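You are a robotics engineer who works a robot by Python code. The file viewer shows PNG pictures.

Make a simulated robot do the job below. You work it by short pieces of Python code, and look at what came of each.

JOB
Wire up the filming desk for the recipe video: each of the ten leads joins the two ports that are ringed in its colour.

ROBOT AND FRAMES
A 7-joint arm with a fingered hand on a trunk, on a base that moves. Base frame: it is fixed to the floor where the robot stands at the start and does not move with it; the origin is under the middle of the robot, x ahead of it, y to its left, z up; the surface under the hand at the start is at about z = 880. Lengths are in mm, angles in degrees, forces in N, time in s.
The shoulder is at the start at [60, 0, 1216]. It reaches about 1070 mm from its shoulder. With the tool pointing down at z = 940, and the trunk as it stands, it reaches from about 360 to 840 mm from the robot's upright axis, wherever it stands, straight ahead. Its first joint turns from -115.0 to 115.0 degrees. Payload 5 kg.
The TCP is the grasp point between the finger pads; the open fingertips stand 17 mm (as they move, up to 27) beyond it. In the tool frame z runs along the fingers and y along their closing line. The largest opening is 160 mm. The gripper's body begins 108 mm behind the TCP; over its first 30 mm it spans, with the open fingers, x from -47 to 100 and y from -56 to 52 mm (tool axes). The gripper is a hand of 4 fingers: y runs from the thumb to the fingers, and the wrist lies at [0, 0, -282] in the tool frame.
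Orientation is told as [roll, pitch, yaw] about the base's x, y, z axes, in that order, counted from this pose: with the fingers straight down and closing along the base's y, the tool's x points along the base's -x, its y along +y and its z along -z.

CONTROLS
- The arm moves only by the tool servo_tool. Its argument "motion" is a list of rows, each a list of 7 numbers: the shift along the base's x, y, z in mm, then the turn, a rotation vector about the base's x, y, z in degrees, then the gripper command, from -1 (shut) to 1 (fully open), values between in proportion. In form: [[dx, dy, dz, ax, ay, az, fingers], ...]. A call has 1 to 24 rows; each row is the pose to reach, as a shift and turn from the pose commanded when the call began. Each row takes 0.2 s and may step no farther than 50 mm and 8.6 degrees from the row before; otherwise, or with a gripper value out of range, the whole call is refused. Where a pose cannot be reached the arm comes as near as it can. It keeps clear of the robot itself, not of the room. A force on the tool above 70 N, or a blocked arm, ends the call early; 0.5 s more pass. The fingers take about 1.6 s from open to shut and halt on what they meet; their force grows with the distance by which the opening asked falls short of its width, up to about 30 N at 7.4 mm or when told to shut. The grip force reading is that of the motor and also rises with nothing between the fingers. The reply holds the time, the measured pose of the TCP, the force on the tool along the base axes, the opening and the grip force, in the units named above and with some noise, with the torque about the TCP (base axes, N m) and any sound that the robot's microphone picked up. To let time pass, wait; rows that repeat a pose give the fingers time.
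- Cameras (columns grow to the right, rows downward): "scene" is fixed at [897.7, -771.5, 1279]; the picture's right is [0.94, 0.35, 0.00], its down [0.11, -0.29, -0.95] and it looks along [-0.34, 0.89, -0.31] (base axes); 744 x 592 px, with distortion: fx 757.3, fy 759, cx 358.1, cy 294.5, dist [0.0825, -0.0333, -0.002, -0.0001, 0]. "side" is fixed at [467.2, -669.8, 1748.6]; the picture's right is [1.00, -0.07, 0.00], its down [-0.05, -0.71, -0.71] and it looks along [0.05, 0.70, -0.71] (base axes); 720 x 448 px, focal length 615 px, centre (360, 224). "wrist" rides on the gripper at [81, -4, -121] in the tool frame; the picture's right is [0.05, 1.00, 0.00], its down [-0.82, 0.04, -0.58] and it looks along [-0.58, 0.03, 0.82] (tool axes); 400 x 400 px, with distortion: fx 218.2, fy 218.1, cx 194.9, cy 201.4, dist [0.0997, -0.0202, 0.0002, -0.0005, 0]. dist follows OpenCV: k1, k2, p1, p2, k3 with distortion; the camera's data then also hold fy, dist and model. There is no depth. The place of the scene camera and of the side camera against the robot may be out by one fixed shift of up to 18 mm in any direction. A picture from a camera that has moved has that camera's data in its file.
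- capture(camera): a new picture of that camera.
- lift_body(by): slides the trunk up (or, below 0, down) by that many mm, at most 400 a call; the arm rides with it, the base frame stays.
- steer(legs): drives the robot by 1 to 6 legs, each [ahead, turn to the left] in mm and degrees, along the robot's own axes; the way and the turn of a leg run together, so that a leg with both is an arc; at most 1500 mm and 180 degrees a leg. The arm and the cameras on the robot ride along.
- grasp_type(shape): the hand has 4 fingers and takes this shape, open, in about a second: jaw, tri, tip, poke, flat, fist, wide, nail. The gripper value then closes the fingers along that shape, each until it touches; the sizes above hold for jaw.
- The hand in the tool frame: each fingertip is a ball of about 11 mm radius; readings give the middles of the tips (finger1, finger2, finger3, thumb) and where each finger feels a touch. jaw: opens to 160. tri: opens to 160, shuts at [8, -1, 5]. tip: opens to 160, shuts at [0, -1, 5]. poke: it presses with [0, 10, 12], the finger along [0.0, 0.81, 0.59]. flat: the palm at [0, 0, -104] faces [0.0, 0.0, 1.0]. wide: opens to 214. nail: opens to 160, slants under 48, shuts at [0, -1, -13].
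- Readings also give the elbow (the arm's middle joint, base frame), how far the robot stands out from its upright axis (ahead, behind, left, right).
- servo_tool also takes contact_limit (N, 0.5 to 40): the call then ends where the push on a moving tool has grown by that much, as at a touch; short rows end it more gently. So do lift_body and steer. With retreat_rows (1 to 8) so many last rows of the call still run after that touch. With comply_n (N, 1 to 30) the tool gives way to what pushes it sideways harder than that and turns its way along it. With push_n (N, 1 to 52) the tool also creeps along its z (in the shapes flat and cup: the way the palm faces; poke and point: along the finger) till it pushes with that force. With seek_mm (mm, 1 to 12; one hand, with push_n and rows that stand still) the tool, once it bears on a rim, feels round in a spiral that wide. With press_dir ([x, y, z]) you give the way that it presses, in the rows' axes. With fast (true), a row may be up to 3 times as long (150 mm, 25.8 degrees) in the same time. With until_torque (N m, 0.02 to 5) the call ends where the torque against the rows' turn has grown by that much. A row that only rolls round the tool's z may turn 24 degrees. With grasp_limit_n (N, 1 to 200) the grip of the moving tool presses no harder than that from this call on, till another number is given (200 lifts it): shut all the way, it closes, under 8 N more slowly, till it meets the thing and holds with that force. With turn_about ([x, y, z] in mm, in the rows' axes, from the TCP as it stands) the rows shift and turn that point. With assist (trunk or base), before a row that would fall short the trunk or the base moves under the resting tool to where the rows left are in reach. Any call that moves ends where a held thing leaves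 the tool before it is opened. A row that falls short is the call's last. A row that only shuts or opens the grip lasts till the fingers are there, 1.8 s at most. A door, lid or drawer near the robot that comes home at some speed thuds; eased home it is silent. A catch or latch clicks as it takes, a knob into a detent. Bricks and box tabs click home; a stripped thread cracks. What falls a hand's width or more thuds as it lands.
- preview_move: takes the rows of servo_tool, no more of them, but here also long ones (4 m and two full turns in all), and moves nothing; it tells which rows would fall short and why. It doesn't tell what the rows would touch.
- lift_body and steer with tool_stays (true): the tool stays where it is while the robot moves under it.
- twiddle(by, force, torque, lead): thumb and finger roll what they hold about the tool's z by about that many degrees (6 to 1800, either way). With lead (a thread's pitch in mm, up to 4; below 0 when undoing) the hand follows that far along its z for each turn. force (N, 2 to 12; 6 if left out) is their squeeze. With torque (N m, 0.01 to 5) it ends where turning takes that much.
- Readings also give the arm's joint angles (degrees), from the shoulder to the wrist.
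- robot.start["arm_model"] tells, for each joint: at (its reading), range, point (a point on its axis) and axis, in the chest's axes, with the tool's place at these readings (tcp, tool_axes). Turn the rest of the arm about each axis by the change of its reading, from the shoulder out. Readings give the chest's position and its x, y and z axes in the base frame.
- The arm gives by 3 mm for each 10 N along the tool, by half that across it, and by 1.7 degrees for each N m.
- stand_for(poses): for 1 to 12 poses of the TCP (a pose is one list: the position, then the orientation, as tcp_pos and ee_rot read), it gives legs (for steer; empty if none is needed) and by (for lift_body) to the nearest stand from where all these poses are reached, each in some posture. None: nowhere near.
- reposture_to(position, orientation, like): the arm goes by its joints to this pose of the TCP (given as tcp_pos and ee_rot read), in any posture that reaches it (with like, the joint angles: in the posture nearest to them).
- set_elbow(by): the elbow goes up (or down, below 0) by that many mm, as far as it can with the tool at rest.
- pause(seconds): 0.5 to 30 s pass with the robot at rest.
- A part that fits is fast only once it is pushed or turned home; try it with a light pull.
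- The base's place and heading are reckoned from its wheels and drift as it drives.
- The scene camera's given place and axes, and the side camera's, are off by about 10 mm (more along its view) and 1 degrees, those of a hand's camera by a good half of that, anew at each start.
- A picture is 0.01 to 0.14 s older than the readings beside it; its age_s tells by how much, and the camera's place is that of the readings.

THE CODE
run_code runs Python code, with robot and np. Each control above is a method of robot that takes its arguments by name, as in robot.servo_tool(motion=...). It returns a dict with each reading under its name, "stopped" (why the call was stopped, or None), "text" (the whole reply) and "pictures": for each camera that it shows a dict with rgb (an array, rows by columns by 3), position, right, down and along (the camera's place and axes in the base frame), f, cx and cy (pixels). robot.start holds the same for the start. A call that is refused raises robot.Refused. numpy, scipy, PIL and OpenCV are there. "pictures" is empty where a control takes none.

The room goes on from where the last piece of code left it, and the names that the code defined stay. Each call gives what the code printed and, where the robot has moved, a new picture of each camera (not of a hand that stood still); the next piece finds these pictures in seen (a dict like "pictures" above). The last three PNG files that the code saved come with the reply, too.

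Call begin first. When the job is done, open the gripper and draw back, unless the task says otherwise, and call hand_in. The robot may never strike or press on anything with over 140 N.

Request:
begin()

```text
The code runs in /workdir/runs/start0.
clock: 0.0
tcp_pos: [527.9, 131.8, 1140.4]
ee_rot: [0.0, -0.1, 0.0]
wrist_force: [0.6, 0.2, 0.4]
moment: [-0.01, 0.03, 0.0]
grip_width: 159.8
finger_force: 0.0
shape: jaw
fingertips: [[30.0, 90.6, 7.4], [-0.3, 89.7, 6.8], [-29.8, 89.4, 7.0], [-0.1, -91.4, 3.5]]
joint angles: [-14.1, 13.1, 1.9, 106.7, -20.1, 70.9, -93.5]
elbow: [181.5, 32.0, 1582.5]
trunk travel left (down, up): [-825.0, 165.0]
robot x, y, heading: [0.9, -1.8, 0.1]
stands out: [584.0, 302.0, 345.0, 345.0]
chest position: [-0.1, 1.2, 1215.6]
chest axes: [[1.0, 0.0, 0.0], [0.0, 1.0, -0.0001], [0.0, 0.0001, 1.0]]
at 0 s; pictures: scene, wrist, side
```

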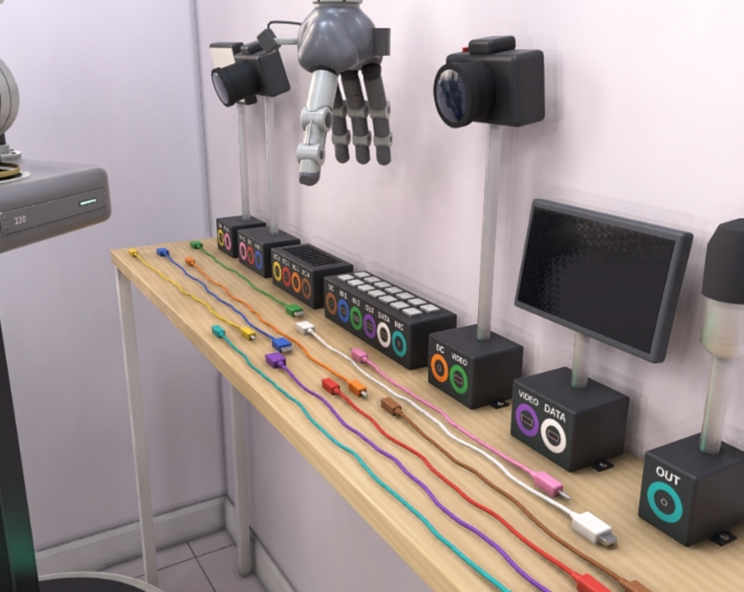

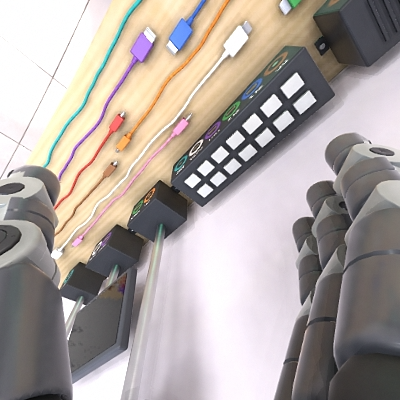

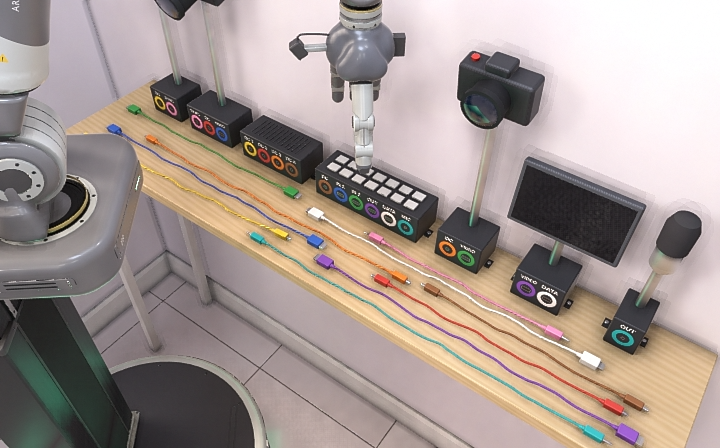

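```python
import numpy as np, cv2, time
from PIL import Image
print(robot.start.keys())
for k,v in robot.start.items():
    if k not in('pictures','text'): print(k,v)
for c,p in robot.start['pictures'].items():
    print(c,{k:(v if k!='rgb' else v.shape) for k,v in p.items()})
def save(rgb,name,s=2,box=None):
    im=Image.fromarray(np.asarray(rgb).astype(np.uint8))
    if box: im=im.crop(box)
    im=im.resize((int(im.width*s),int(im.height*s)),Image.LANCZOS); im.save(name)
P=robot.start['pictures']
save(P['scene']['rgb'],'a.png',2); save(P['side']['rgb'],'b.png',2.2); save(P['wrist']['rgb'],'c.png',3)
```

```text
dict_keys(['stopped', 'text', 'clock', 'tcp_pos', 'ee_rot', 'wrist_force', 'moment', 'grip_width', 'finger_force', 'shape', 'fingertips', 'joint angles', 'elbow', 'trunk travel left (down, up)', 'robot x, y, heading', 'stands out', 'chest position', 'chest axes', 'pictures', 'arm_model'])
stopped None
clock 0.0
tcp_pos [527.9, 131.8, 1140.4]
ee_rot [0.0, -0.1, 0.0]
wrist_force [0.6, 0.2, 0.4]
moment [-0.01, 0.03, 0.0]
grip_width 159.8
finger_force 0.0
shape jaw
fingertips [[30.0, 90.6, 7.4], [-0.3, 89.7, 6.8], [-29.8, 89.4, 7.0], [-0.1, -91.4, 3.5]]
joint angles [-14.1, 13.1, 1.9, 106.7, -20.1, 70.9, -93.5]
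elbow [181.5, 32.0, 1582.5]
trunk travel left (down, up) [-825.0, 165.0]
robot x, y, heading [0.9, -1.8, 0.1]
stands out [584.0, 302.0, 345.0, 345.0]
chest position [-0.1, 1.2, 1215.6]
chest axes [[1.0, 0.0, 0.0], [0.0, 1.0, -0.0001], [0.0, 0.0001, 1.0]]
arm_model {'at': [-14.05, 13.07, 1.85, 106.66, -20.07, 70.87, -93.49], 'range': [[-112.0, 112.0], [-18.0, 155.0], [-147.0, 147.0], [2.0, 147.0], [-164.0, 164.0], [-164.0, 164.0], [-172.0, 172.0]], 'point': [[60.0, -0.1, -99.9], [59.9, -0.1, 0.1], [85.4, 6.2, 113.1], [181.8, 31.7, 368.0], [305.7, 67.1, 340.0], [528.8, 131.5, 207.4], [528.8, 131.5, 137.4]], 'axis': [[0.0, 0.0001, -1.0], [-0.2428, 0.9701, 0.0001], [0.2193, 0.0548, 0.9741], [-0.2733, 0.9619, 0.0074], [0.8344, 0.2408, -0.4958], [0.0528, 0.8644, -0.5], [0.0001, 0.0001, -1.0]], 'slides': [False, False, False, False, False, False, False], 'tcp': [528.8, 131.5, -74.3], 'tool_axes': [[-1.0, 0.0001, -0.0001], [0.0001, 1.0, 0.0001], [0.0001, 0.0001, -1.0]]}
scene {'position': array([ 897.7, -771.5, 1279. ]), 'right': array([0.9353, 0.3539, 0.    ]), 'down': array([ 0.11  , -0.2908, -0.9504]), 'along': array([-0.3364,  0.8889, -0.3109]), 'f': 757.3, 'cx': 358.1, 'cy': 294.5, 'fy': 759.0, 'dist': array([ 0.0825, -0.0333, -0.002 , -0.0001,  0.    ]), 'model': 'radial', 'age_s': 0.015, 'rgb': (592, 744, 3)}
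wrist {'position': array([ 447.4,  127.3, 1262.5]), 'right': array([-5.150e-02,  9.987e-01,  5.000e-04]), 'down': array([0.8147, 0.0417, 0.5784]), 'along': array([ 0.5776,  0.0302, -0.8158]), 'f': 218.2, 'cx': 194.9, 'cy': 201.4, 'fy': 218.1, 'dist': array([ 0.0997, -0.0202,  0.0002, -0.0005,  0.    ]), 'model': 'radial', 'age_s': 0.034, 'rgb': (400, 400, 3)}
side {'position': array([ 467.2, -669.8, 1748.6]), 'right': array([ 0.9974, -0.0724,  0.    ]), 'down': array([-0.0513, -0.7069, -0.7054]), 'along': array([ 0.0511,  0.7036, -0.7088]), 'f': 615.4, 'cx': 360.0, 'cy': 224.0, 'age_s': 0.017, 'rgb': (448, 720, 3)}
at 0 s; pictures: a.png, b.png, c.png
```

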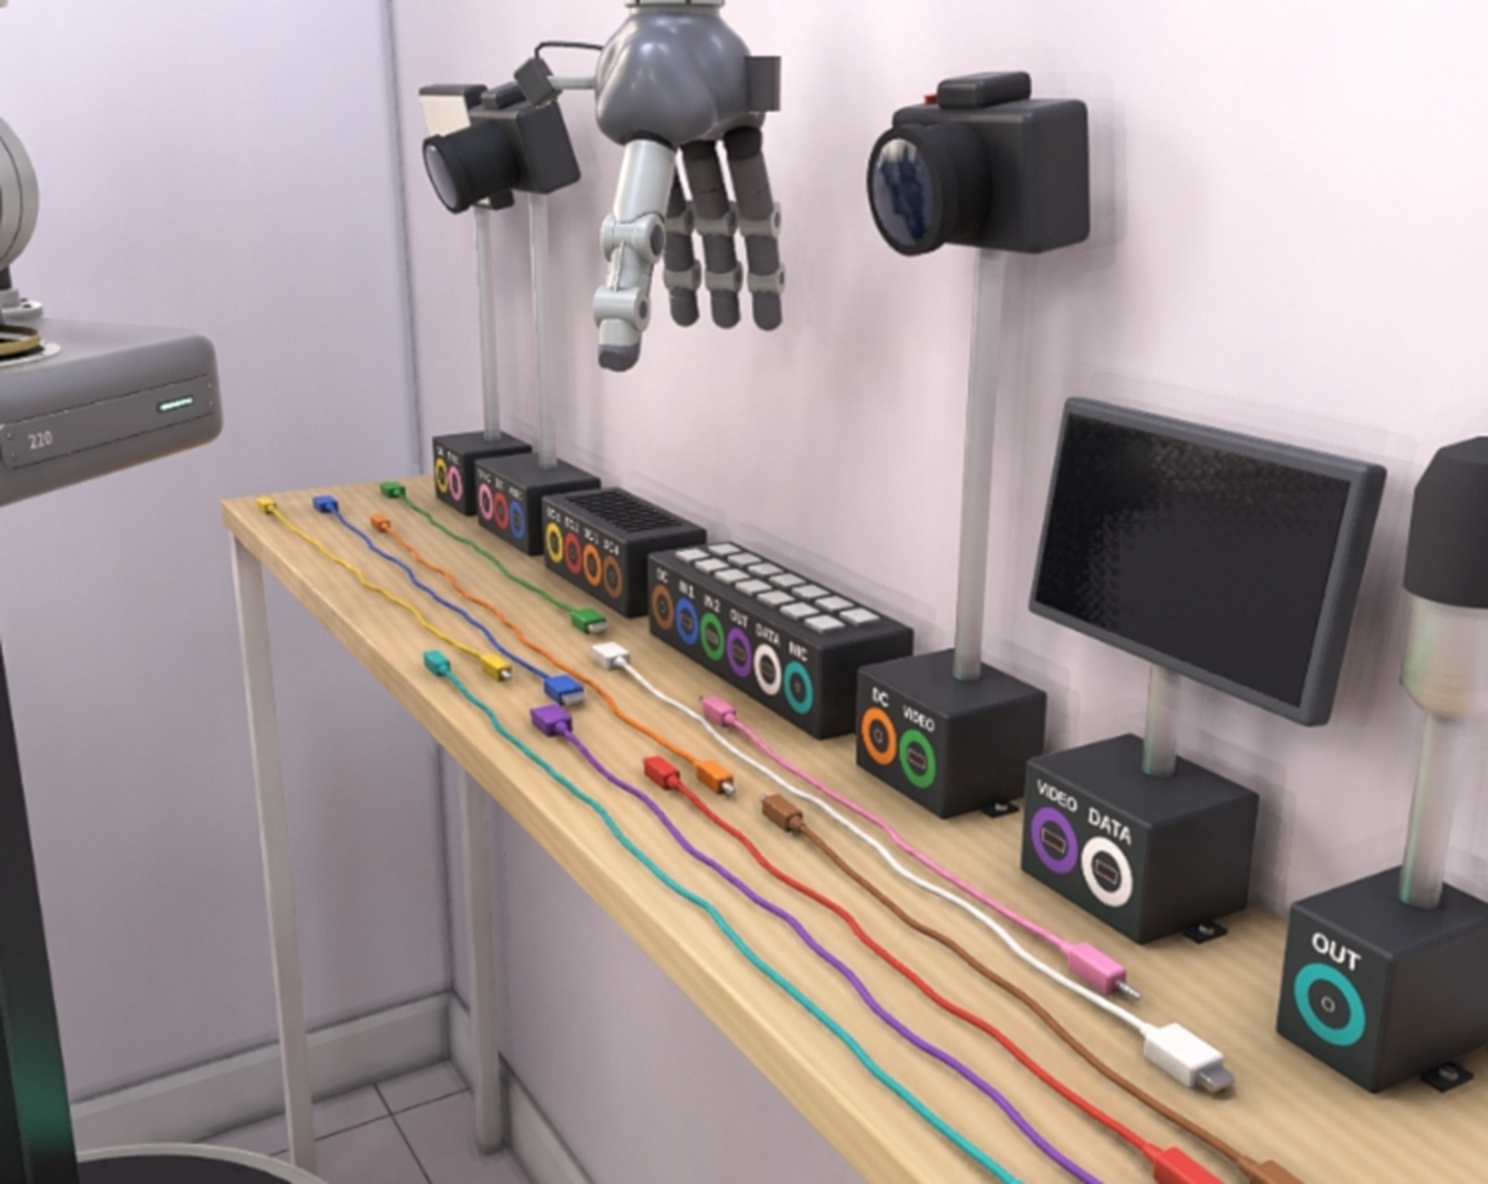

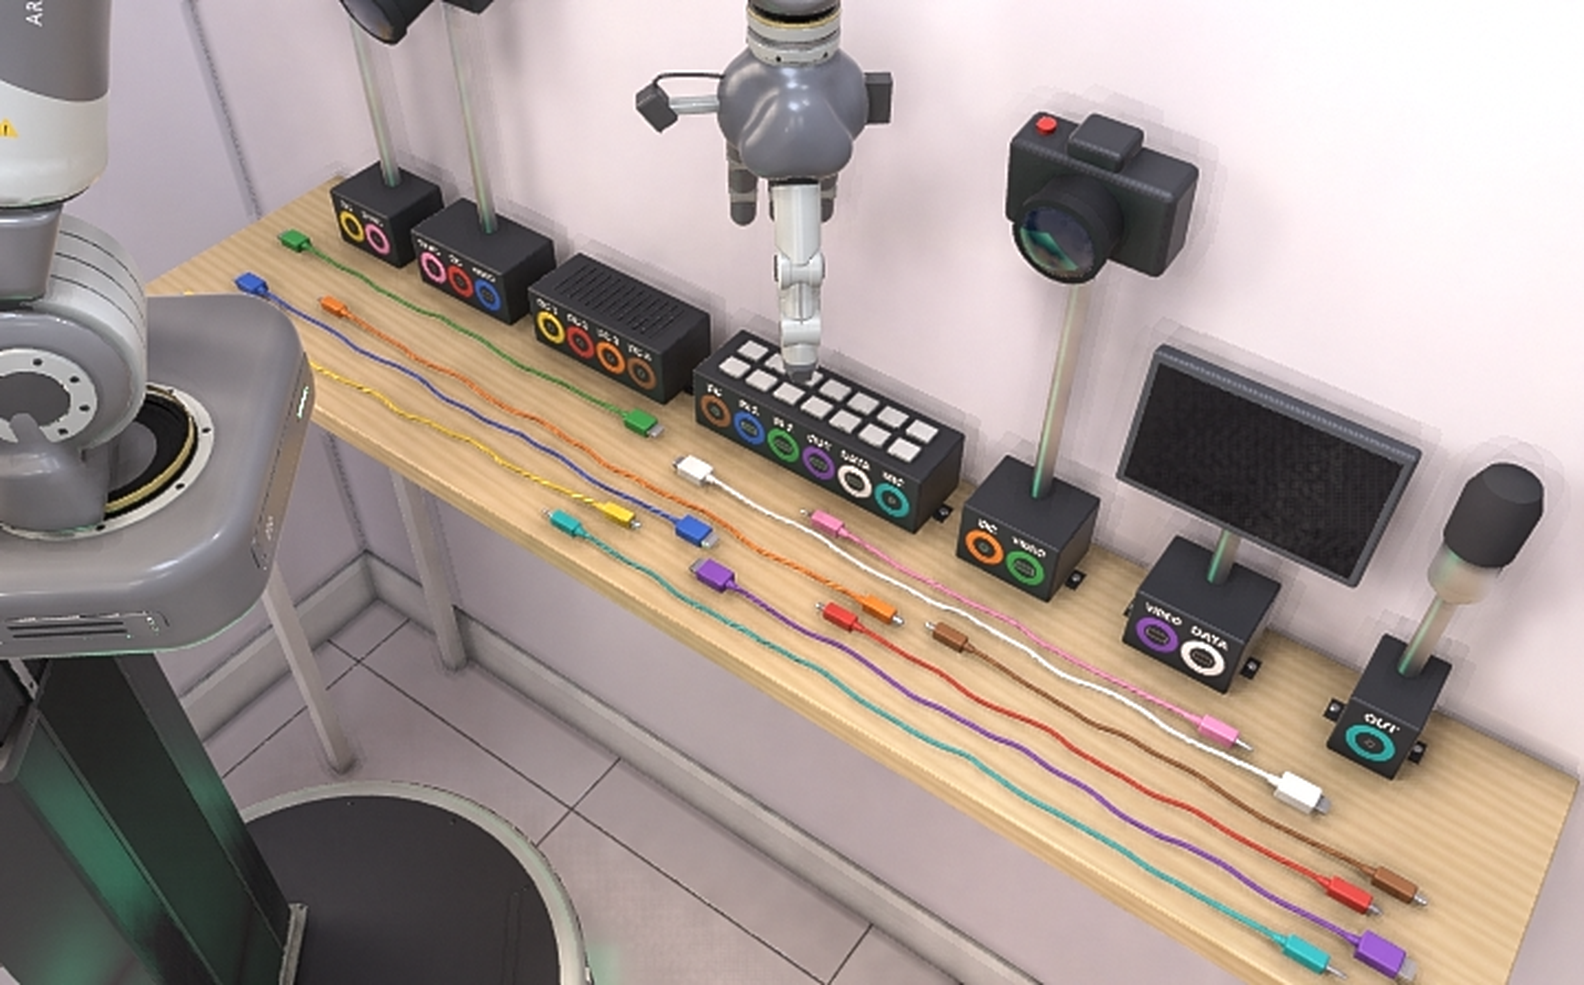

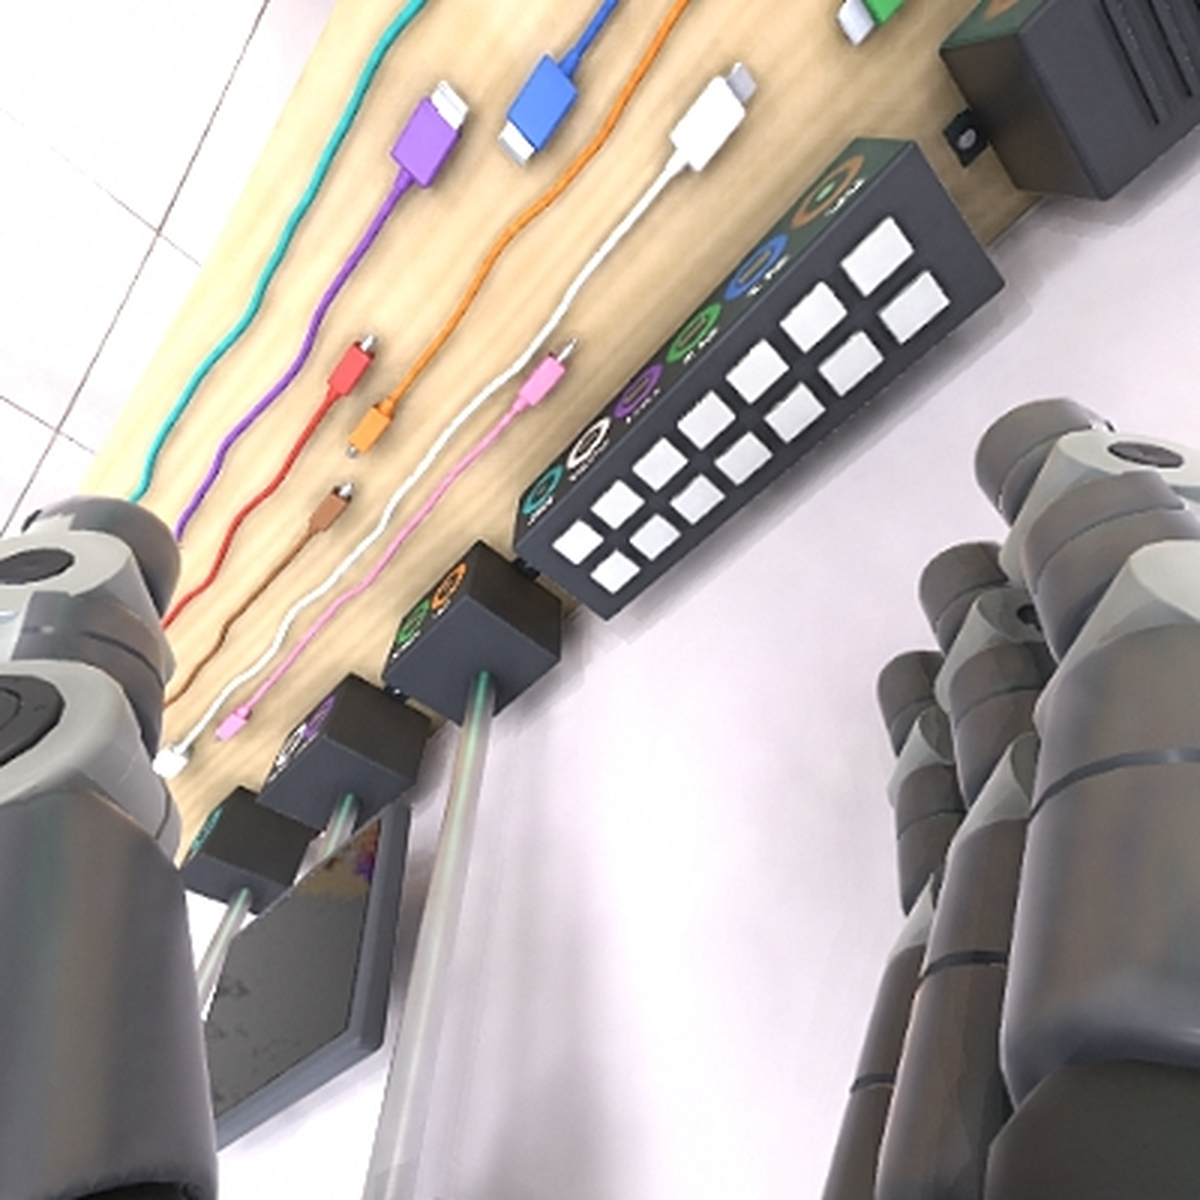

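```python
from scipy.spatial.transform import Rotation as Rot
from scipy.optimize import least_squares
def camK(p):
    return np.array([[p['f'],0,p['cx']],[0,p.get('fy',p['f']),p['cy']],[0,0,1.]]), np.array(p.get('dist',np.zeros(5)),float)
def camR(p): return np.array([p['right'],p['down'],p['along']],float)
def ray(p,uv):
    K,d=camK(p)
    x=cv2.undistortPointsIter(np.array([[uv]],float),K,d,None,None,(3,50,1e-9))[0,0]
    r=camR(p).T@np.array([x[0],x[1],1.]); return np.array(p['position'],float), r/np.linalg.norm(r)
def proj(p,X):
    K,d=camK(p); X=np.atleast_2d(np.array(X,float)); Xc=(X-p['position'])@camR(p).T
    return cv2.projectPoints(Xc.reshape(-1,1,3),np.zeros(3),np.zeros(3),K,d)[0].reshape(-1,2)
def onz(p,uv,z):
    o,r=ray(p,uv); return o+r*(z-o[2])/r[2]
def tri(obs):
    A=np.zeros((3,3));b=np.zeros(3)
    for p,uv in obs:
        o,r=ray(p,uv);M=np.eye(3)-np.outer(r,r);A+=M;b+=M@o
    X=np.linalg.solve(A,b)
    return X,[float(np.linalg.norm(proj(p,X)[0]-uv)) for p,uv in obs]
np.set_printoptions(precision=1,suppress=True,linewidth=160)
S,D,W=P['scene'],P['side'],P['wrist']
ports_px={'yL':((441,475),(351,226)),'pL':((455,483),(376,238)),'pC':((486,501),(433,268)),'rC':((501,510),(460,281)),'bC':((517,520),(488,295)),
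'yP':((555,543),(551,327)),'rP':((573,553),(580,342)),'oP':((592,565),(610,357)),'nP':((612,576),(642,372)),
'nS':((662,606),(715,411)),'bS':((686,621),(749,428)),'gS':((712,636),(783,445)),'vS':((739,652),(818,463)),'wS':((768,669),(855,482)),'tS':((798,687),(892,501)),
'oC':((878,735),(984,547)),'gC':((917,759),(1025,568)),'vM':((1054,840),(1157,635)),'wM':((1106,872),(1202,658)),'tM':((1329,1004),(1370,743))}
PT={}
for k,(a,b) in ports_px.items():
    X,e=tri([(S,np.array(a)/2-.25),(D,np.array(b)/2.2-.27)]);PT[k]=X;print(k,X,np.array(e))
A=np.array(list(PT.values()));c=A.mean(0);u=np.linalg.svd(A-c)[2][0];print(c,u,np.degrees(np.arctan2(u[1],u[0])))
print(np.diff((A-c)@u))
for uv in [(335,175),(1578,780),(1505,984),(1280,984),(315,405),(150,285)]:
    print(onz(D,np.array(uv)/2.2,880))
```

```text
yL [ 66.5 615.1 894.4] [5.3 4.7]
pL [ 97.1 591.  893.9] [5.3 4.6]
pC [166.3 530.5 895.1] [4.9 4.2]
rC [197.1 504.7 895.4] [5.1 4.3]
bC [228.4 478.7 895.1] [5.2 4.4]
yP [296.4 422.  894.4] [5.1 4.2]
rP [327.  395.4 895.3] [4.9 4. ]
oP [357.2 370.5 894.7] [5. 4.]
nP [388.8 343.2 896.5] [5.2 4.1]
nS [458.5 283.1 896.3] [4.6 3.5]
bS [489.2 257.6 895.8] [4.7 3.6]
gS [519.5 233.4 895.3] [4.5 3.4]
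vS [549.9 208.1 895. ] [4.3 3.2]
wS [581.  181.5 895.3] [4.2 3. ]
tS [611.3 155.8 895.3] [4.1 2.9]
oC [683.2  96.6 894.7] [4.  2.7]
gC [714.1  71.8 893.4] [3.9 2.6]
vM [807.7  -5.1 892.4] [3.1 1.9]
wM [838.  -29.5 891.2] [3.  1.8]
tM [ 943.9 -115.3  889.4] [1.8 0.9]
[466.  279.4 894.5] [ 0.8 -0.6 -0. ] -39.89418343888604
[ 38.9  91.9  40.2  40.7  88.5  40.5  39.1  41.8  92.   39.9  38.8  39.5  41.   39.7  93.2  39.6 121.2  38.9 136.3]
[ 29.8 759.6 880. ]
[1093.8 -152.1  880. ]
[ 969.4 -301.6  880. ]
[ 820.1 -290.7  880. ]
[ 78.2 345.4 880. ]
[-131.6  554.5  880. ]
at 0 s; pictures: none, as the robot has not moved
```

```python
TH=-39.9
def Rz(a): return Rot.from_euler('z',a,degrees=True).as_matrix()
def Rx(a): return Rot.from_euler('x',a,degrees=True).as_matrix()
def Ry(a): return Rot.from_euler('y',a,degrees=True).as_matrix()
RD=Rz(TH); OD=np.zeros(3)   # desk->base : X = RD@d+OD
def d2b(d): return np.asarray(d,float)@RD.T+OD
def b2d(X): return (np.asarray(X,float)-OD)@RD
R0=np.diag([-1.,1,-1])
def rpy2R(r): return Rot.from_euler('xyz',r,degrees=True).as_matrix()@R0
def R2rpy(R): return Rot.from_matrix(R@R0).as_euler('xyz',degrees=True)
for n,(a,b) in {'lens2':((905,190),(1055,238)),'cam2 button':((930,98),(1046,124)),'monTL':((1072,400),(1160,347)),'monTR':((1382,468),(1420,452)),'monBL':((1031,608),(1118,476)),'monBR':((1318,724),(1355,585)),'swTLfront':((650,552),(695,365)),'swTRback':((911,630),(962,425)),'swBRfront':((820,738),(917,530))}.items():
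    X,e=tri([(S,np.array(a)/2-.25),(D,np.array(b)/2.2-.27)]);print(n,b2d(X),np.array(e))
for k in PT: print(k,b2d(PT[k]),end='; ')
ST={'r':robot.start,'g':1.0}
def upd(r):
    ST['r']=r; return r
def pose():
    r=ST['r']; return np.array(r['tcp_pos'],float), rpy2R(r['ee_rot'])
def toolR(head=90,tilt=0,roll=0):
    # head: desk-frame heading of the way the plug points (-tool x); tilt: fingers lean forward along that heading
    return RD@Rz(head)@Rx(roll)@Ry(-tilt)@R0
def rows_to(X,R,g=None,step=35,astep=7,X0=None,Rs=None):
    if X0 is None: X0,Rs=pose()
    g=ST['g'] if g is None else g
    dX=np.array(X)-X0; rv=Rot.from_matrix(R@Rs.T).as_rotvec(degrees=True)
    n=max(1,int(np.ceil(max(np.linalg.norm(dX)/step,np.linalg.norm(rv)/astep))))
    return [list(dX*(i+1)/n)+list(rv*(i+1)/n)+[g] for i in range(n)]
def brief(r=None):
    r=r or ST['r']
    R=RD.T@rpy2R(r['ee_rot'])@R0
    e=Rot.from_matrix(R).as_euler('xyz',degrees=True)
    print('t',r['clock'],'uvz',b2d(r['tcp_pos']),'roll,tilt,head',e*[1,-1,1],'F',np.array(r['wrist_force'])@RD,'w',r['grip_width'],'ff',r['finger_force'],'J',np.array(r['joint angles']).round(),'stop',r['stopped'])
r=upd(robot.servo_tool(motion=rows_to(d2b([250,390,1130]),toolR(90))))
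brief(); print(r['text'])
r=upd(robot.grasp_type(shape='nail')); print(r['text'])
```

```text
lens2 [ 487.5  496.8 1229.1] [3.6 2.6]
cam2 button [ 447.3  542.8 1276.9] [5.3 4. ]
monTL [ 551.3  570.5 1118. ] [4.  2.8]
monTR [ 742.8  576.8 1116. ] [1.3 0.7]
monBL [548.8 553.4 997.9] [3.5 2.3]
monBR [741.  559.4 994. ] [0.7 0.4]
swTLfront [143.2 516.3 934.2] [5.6 4.4]
swTRback [384.1 596.9 928.3] [5.9 4.2]
swBRfront [392.8 516.5 866.6] [5.4 3.7]
yL [-343.5  514.5  894.4]; pL [-304.6  515.7  893.9]; pC [-212.7  513.6  895.1]; rC [-172.5  513.6  895.4]; bC [-131.8  513.7  895.1]; yP [-43.3 513.9 894.4]; rP [ -2.8 513.1 895.3]; oP [ 36.3 513.4 894.7]; nP [ 78.2 512.7 896.5]; nS [170.2 511.2 896.3]; bS [210.1 511.4 895.8]; gS [248.8 512.3 895.3]; vS [288.3 512.4 895. ]; wS [329.3 511.9 895.3]; tS [369.  511.6 895.3]; oC [462.2 512.3 894.7]; gC [501.8 513.2 893.4]; vM [622.9 514.1 892.4]; wM [661.8 515.  891.2]; tM [798.1 517.  889.4]; t 2.1 uvz [ 250.1  388.9 1131. ] roll,tilt,head [-0.1 -0.1 90.3] F [-0.8 -0.7 -0.2] w 159.8 ff 0.0 J [ -12.    3.    8.  121.  -19.   66. -138.] stop None
clock: 2.1
tcp_pos: [441.3, 137.9, 1131.0]
ee_rot: [-0.1, 0.1, 50.4]
wrist_force: [-1.1, 0.0, -0.2]
moment: [0.01, -0.02, -0.01]
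grip_width: 159.8
finger_force: 0.0
shape: jaw
fingertips: [[29.7, 89.8, 5.3], [-0.3, 89.7, 6.8], [-31.0, 89.5, 6.1], [-0.1, -91.4, 3.5]]
joint angles: [-12.2, 2.7, 8.1, 121.3, -18.6, 65.6, -137.6]
elbow: [115.6, 19.1, 1600.1]
joints allow a turn about the tool's z of: [310.0, -30.0]
trunk travel left (down, up): [-825.0, 165.0]
robot x, y, heading: [0.9, -1.8, 0.1]
stands out: [533.0, 302.0, 345.0, 345.0]
chest position: [-0.2, 1.2, 1215.6]
chest axes: [[1.0, 0.0, 0.0], [0.0, 1.0, -0.0001], [0.0, 0.0001, 1.0]]
clock: 3.0
tcp_pos: [441.7, 137.9, 1130.9]
ee_rot: [-0.2, 0.1, 50.1]
wrist_force: [0.5, 1.1, -0.9]
moment: [-0.02, -0.01, 0.02]
grip_width: 159.8
finger_force: 0.1
shape: nail
fingertips: [[30.2, 123.9, -14.1], [-0.3, 89.7, 6.8], [-30.4, 124.7, -14.5], [0.0, -93.6, 3.9]]
joint angles: [-12.2, 2.8, 8.0, 121.2, -18.6, 65.7, -137.5]
elbow: [115.6, 19.1, 1600.1]
trunk travel left (down, up): [-825.0, 165.0]
robot x, y, heading: [0.9, -1.8, 0.1]
stands out: [533.0, 302.0, 345.0, 345.0]
chest position: [-0.2, 1.2, 1215.6]
chest axes: [[1.0, 0.0, 0.0], [0.0, 1.0, -0.0001], [0.0, 0.0001, 1.0]]
at 3 s; pictures: scene, wrist, side
```

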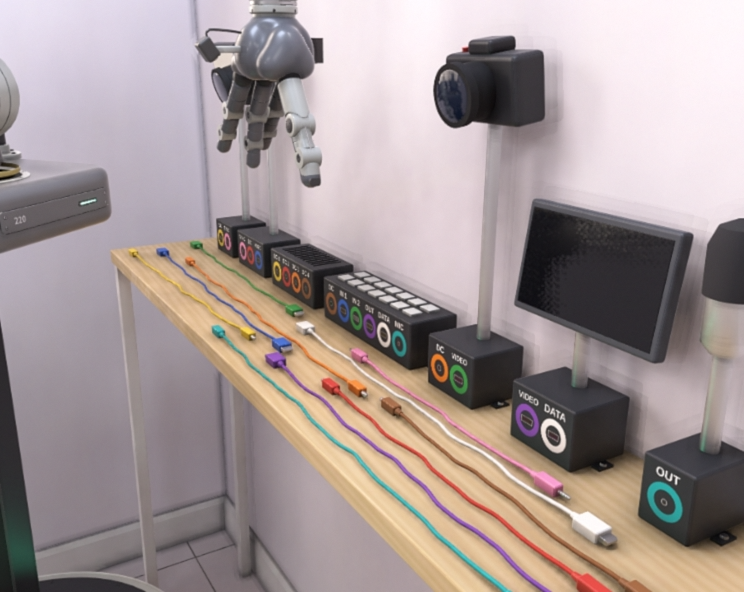

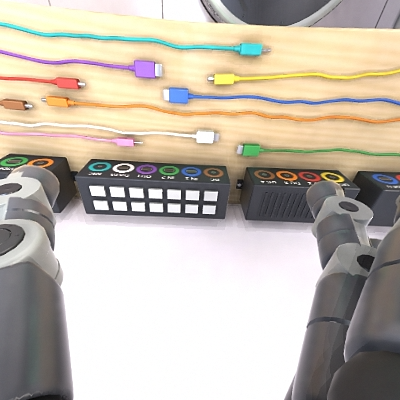

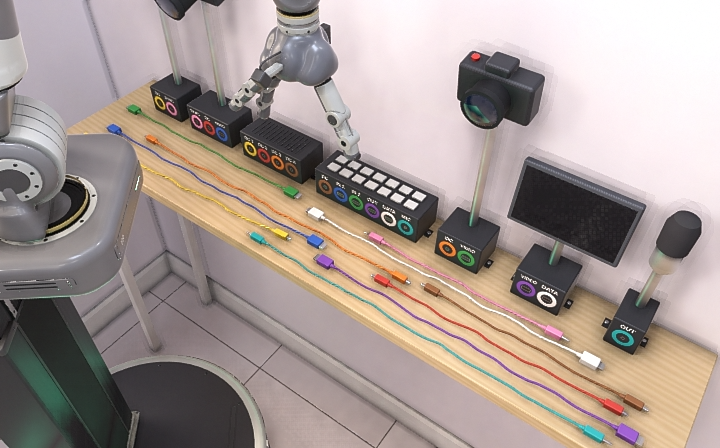

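```python
def grip(g,**kw):
    ST['g']=g
    return upd(robot.servo_tool(motion=[[0,0,0,0,0,0,g]],**kw))
def gw(w): return w/80.-1
ims=[]
for sh in ['nail','tip','tri']:
    upd(robot.grasp_type(shape=sh))
    row=[];row2=[]
    for w in [60,45,30,20,10,0]:
        r=grip(gw(w)); print(sh,w,r['grip_width'],r['finger_force'],r['fingertips'],list(r['pictures']))
        if w in(45,20,0):
            row.append(cv2.resize(robot.capture(camera='scene')['pictures']['scene']['rgb'][0:220,170:370],None,fx=2,fy=2,interpolation=cv2.INTER_CUBIC))
            row2.append(robot.capture(camera='wrist')['pictures']['wrist']['rgb'][::-1,::-1])
    Image.fromarray(np.vstack([np.hstack(row),np.hstack(row2)])).save(sh+'.png')
```

```text
nail 60 60.3 0.0 [[30.0, 121.1, -10.9], [-0.7, 36.4, -3.1], [-30.3, 120.7, -11.1], [-0.4, -40.3, -2.5]] []
nail 45 45.4 0.0 [[30.5, 121.2, -12.4], [-0.3, 31.3, -12.2], [-29.9, 121.4, -11.4], [0.1, -35.0, -13.1]] []
nail 30 28.0 0.1 [[30.3, 125.3, -15.4], [-0.2, 25.7, -12.9], [-30.2, 124.9, -14.3], [0.4, -27.8, -13.9]] []
nail 20 17.4 0.1 [[30.3, 125.3, -15.4], [0.2, 20.0, -12.0], [-30.2, 124.9, -14.3], [0.8, -22.0, -14.1]] []
nail 10 7.4 0.0 [[29.5, 123.7, -14.6], [-0.2, 12.8, -11.8], [-29.5, 123.8, -14.1], [0.1, -15.7, -13.7]] []
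nail 0 0.2 30.0 [[30.4, 121.8, -13.0], [0.5, 7.5, -13.3], [-30.4, 122.1, -12.9], [0.5, -10.8, -15.4]] []
tip 60 59.7 0.0 [[28.6, 125.2, -14.8], [0.1, 40.4, 5.6], [-29.6, 125.6, -14.7], [0.0, -43.0, 4.4]] []
tip 45 42.1 0.2 [[29.5, 121.6, -13.2], [0.0, 31.1, 6.1], [-30.1, 122.0, -11.6], [0.2, -34.0, 3.6]] []
tip 30 26.4 0.1 [[30.5, 118.1, -8.9], [-0.8, 23.6, 6.1], [-30.1, 117.8, -8.9], [-0.6, -24.6, 3.7]] []
tip 20 17.3 0.1 [[30.4, 123.0, -14.3], [0.0, 16.1, 4.5], [-29.7, 122.4, -14.3], [-0.6, -20.2, 3.1]] []
tip 10 9.6 0.0 [[30.4, 123.0, -14.3], [0.4, 11.4, 4.7], [-29.7, 122.4, -14.3], [0.1, -15.0, 3.0]] []
tip 0 0.0 30.0 [[30.1, 121.3, -12.0], [-0.4, 7.1, 6.5], [-29.8, 121.8, -12.8], [0.1, -10.2, 4.0]] []
tri 60 59.4 0.1 [[29.5, 38.7, 6.0], [0.5, 39.6, 5.9], [-30.7, 125.0, -14.4], [-0.1, -43.0, 4.0]] []
tri 45 41.4 0.1 [[30.0, 28.9, 5.8], [-0.2, 28.5, 5.2], [-30.4, 121.0, -13.3], [0.2, -30.1, 2.9]] []
tri 30 30.9 0.1 [[30.2, 25.7, 7.6], [-0.4, 25.3, 6.9], [-30.0, 121.3, -11.2], [-0.3, -27.2, 3.9]] []
tri 20 19.5 0.2 [[30.6, 20.4, 6.2], [0.7, 19.7, 5.3], [-30.0, 119.8, -10.0], [0.0, -20.8, 3.1]] []
tri 10 8.4 0.2 [[30.1, 13.9, 5.4], [0.1, 13.9, 6.3], [-29.9, 125.3, -13.9], [-0.5, -16.2, 3.9]] []
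tri 0 0.0 30.1 [[30.3, 1.8, 2.9], [-0.3, 10.4, 6.3], [-29.6, 121.1, -10.5], [0.0, -8.3, 3.4]] []
at 29 s; pictures: scene, wrist, side, nail.png, tip.png, tri.png
```

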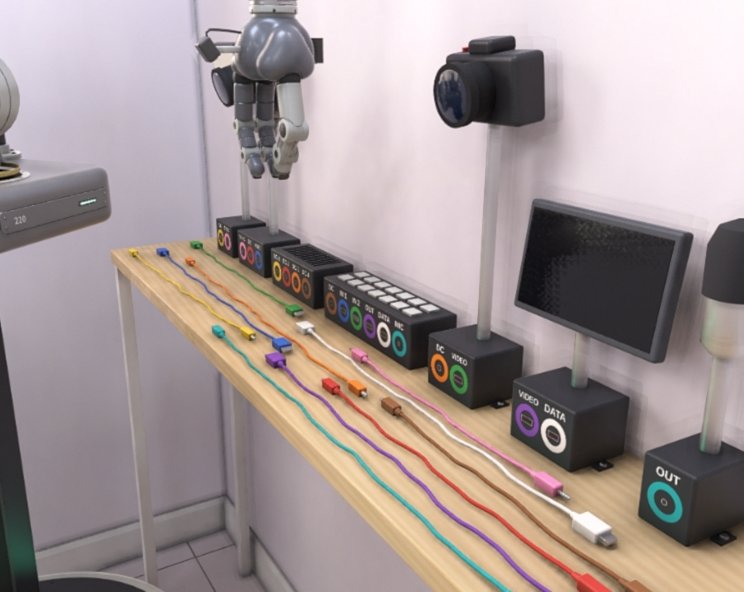

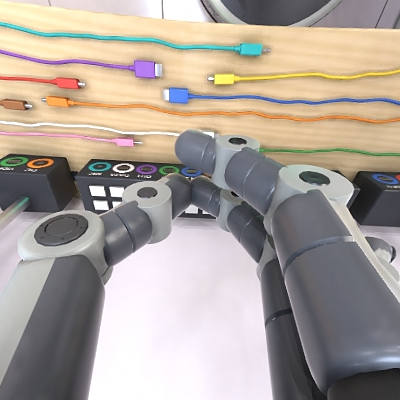

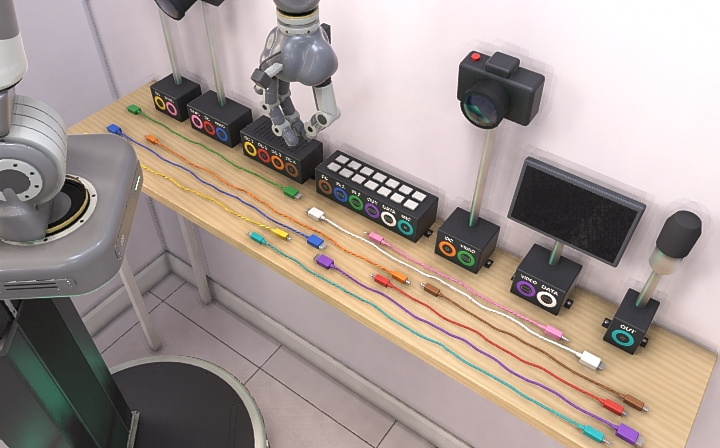

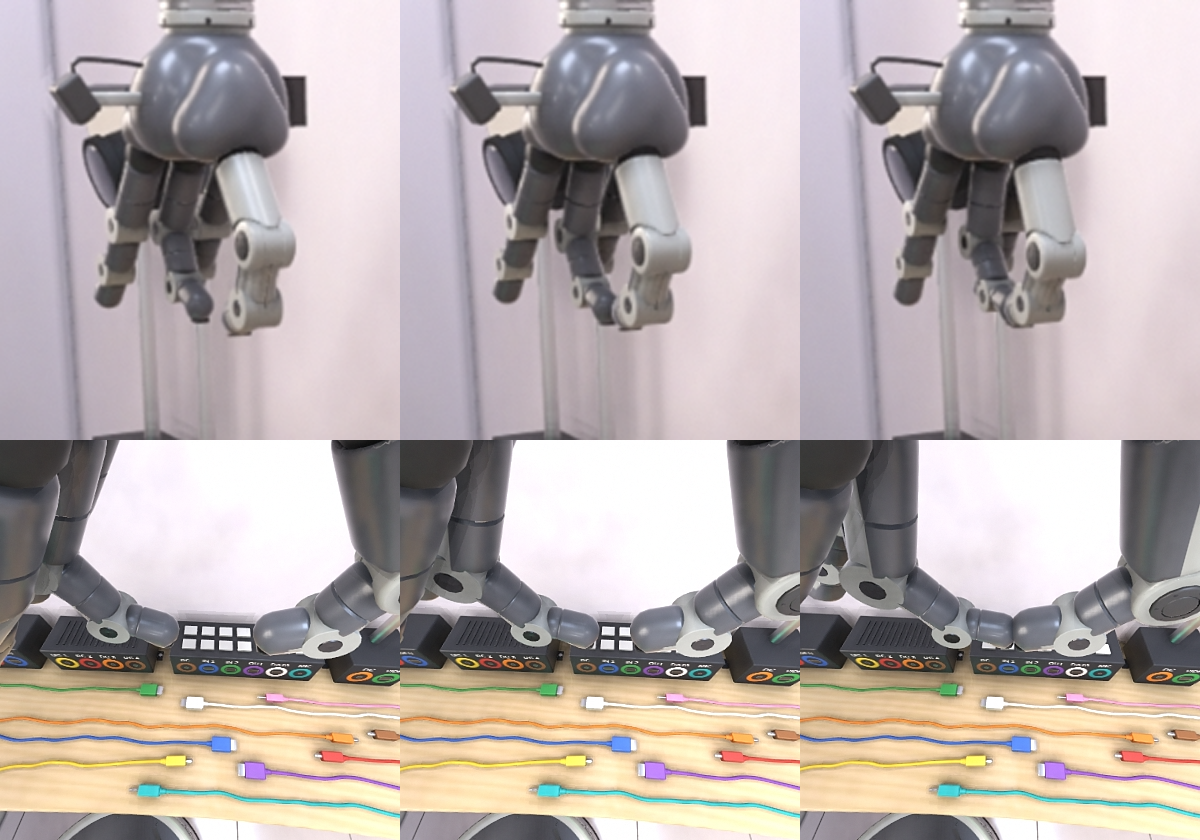

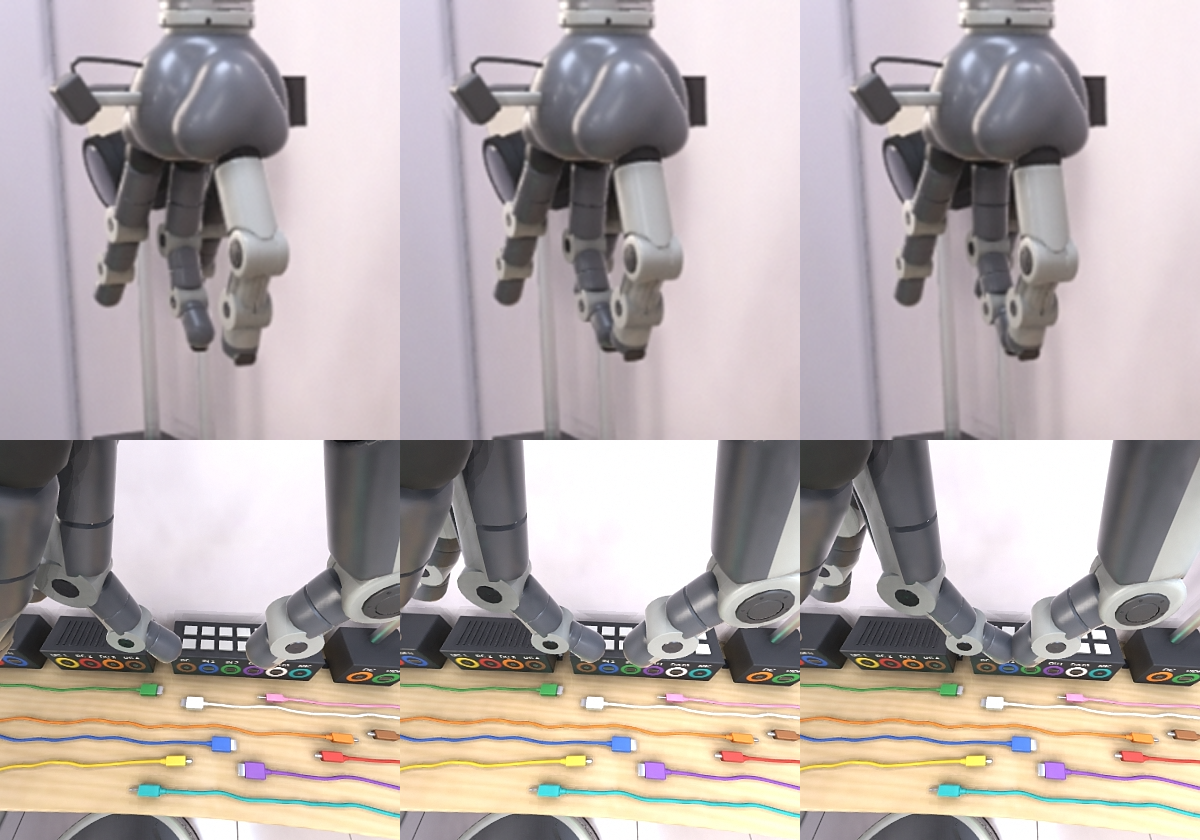

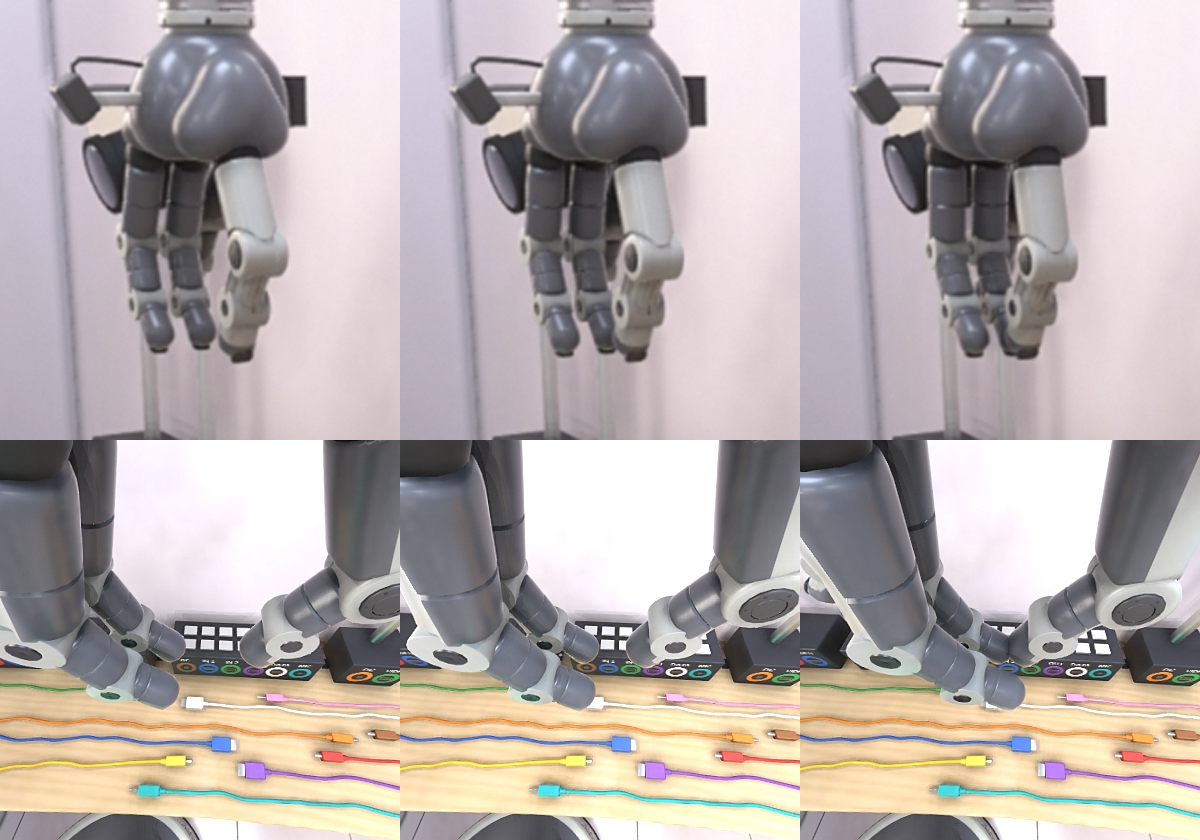

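```python
upd(robot.grasp_type(shape='tip')); ST['g']=1.0
def move(d,R,g=None,step=35,astep=7,fix=True,check=True,**kw):
    X=d2b(d)
    if g is not None: ST['g']=g
    rows=rows_to(X,R,ST['g'],step,astep)
    while len(rows)>24:
        r=upd(robot.servo_tool(motion=rows[:20],**kw))
        if r['stopped']: print('STOP',r['stopped']); return r
        rows=rows_to(X,R,ST['g'],step,astep)
    r=upd(robot.servo_tool(motion=rows,**kw))
    if r['stopped']: print('STOP',r['stopped']); return r
    x,Rr=pose(); e=np.linalg.norm(x-X); a=np.degrees(Rot.from_matrix(R@Rr.T).magnitude())
    if e>4 or a>2: print('SHORT',round(e,1),round(a,1), r['text'][:300])
    return r
VIEWS=[]
def look(tag=None,keep=True):
    r=robot.capture(camera='wrist'); p=dict(r['pictures']['wrist'])
    if 'tcp_pos' in r: upd(r)
    p['X'],p['R']=pose(); p['tag']=tag; p['base']=ST['r']['robot x, y, heading']
    if keep: VIEWS.append(p)
    return p
def up(p,s=2): return cv2.resize(np.ascontiguousarray(p['rgb'][::-1,::-1]),None,fx=s,fy=s,interpolation=cv2.INTER_CUBIC)
r=robot.capture(camera='wrist'); print(r.keys())
out=[]
for d,h,t in [([270,420,980],90,0),([270,440,970],90,25)]:
    move(d,toolR(h,t),g=1.0); brief(); out.append(look())
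Image.fromarray(up(out[0],3)).save('a.png');Image.fromarray(up(out[1],3)).save('b.png')
```

```text
dict_keys(['stopped', 'text', 'taken', 'pictures'])
t 31.4 uvz [270.7 423.3 980.8] roll,tilt,head [ 0.  -0.3 90. ] F [-0.3 -1.5 -0.3] w 159.3 ff 0.1 J [ -13.   23.    8.  122.  -16.   42. -126.] stop None
t 32.7 uvz [268.1 438.9 970.1] roll,tilt,head [-0.5 25.2 90. ] F [-0.5  0.3  0.1] w 159.3 ff 0.1 J [  23.   24.   38.  137.   22.    5. -154.] stop None
at 33 s; pictures: scene, wrist, side, a.png, b.png
```

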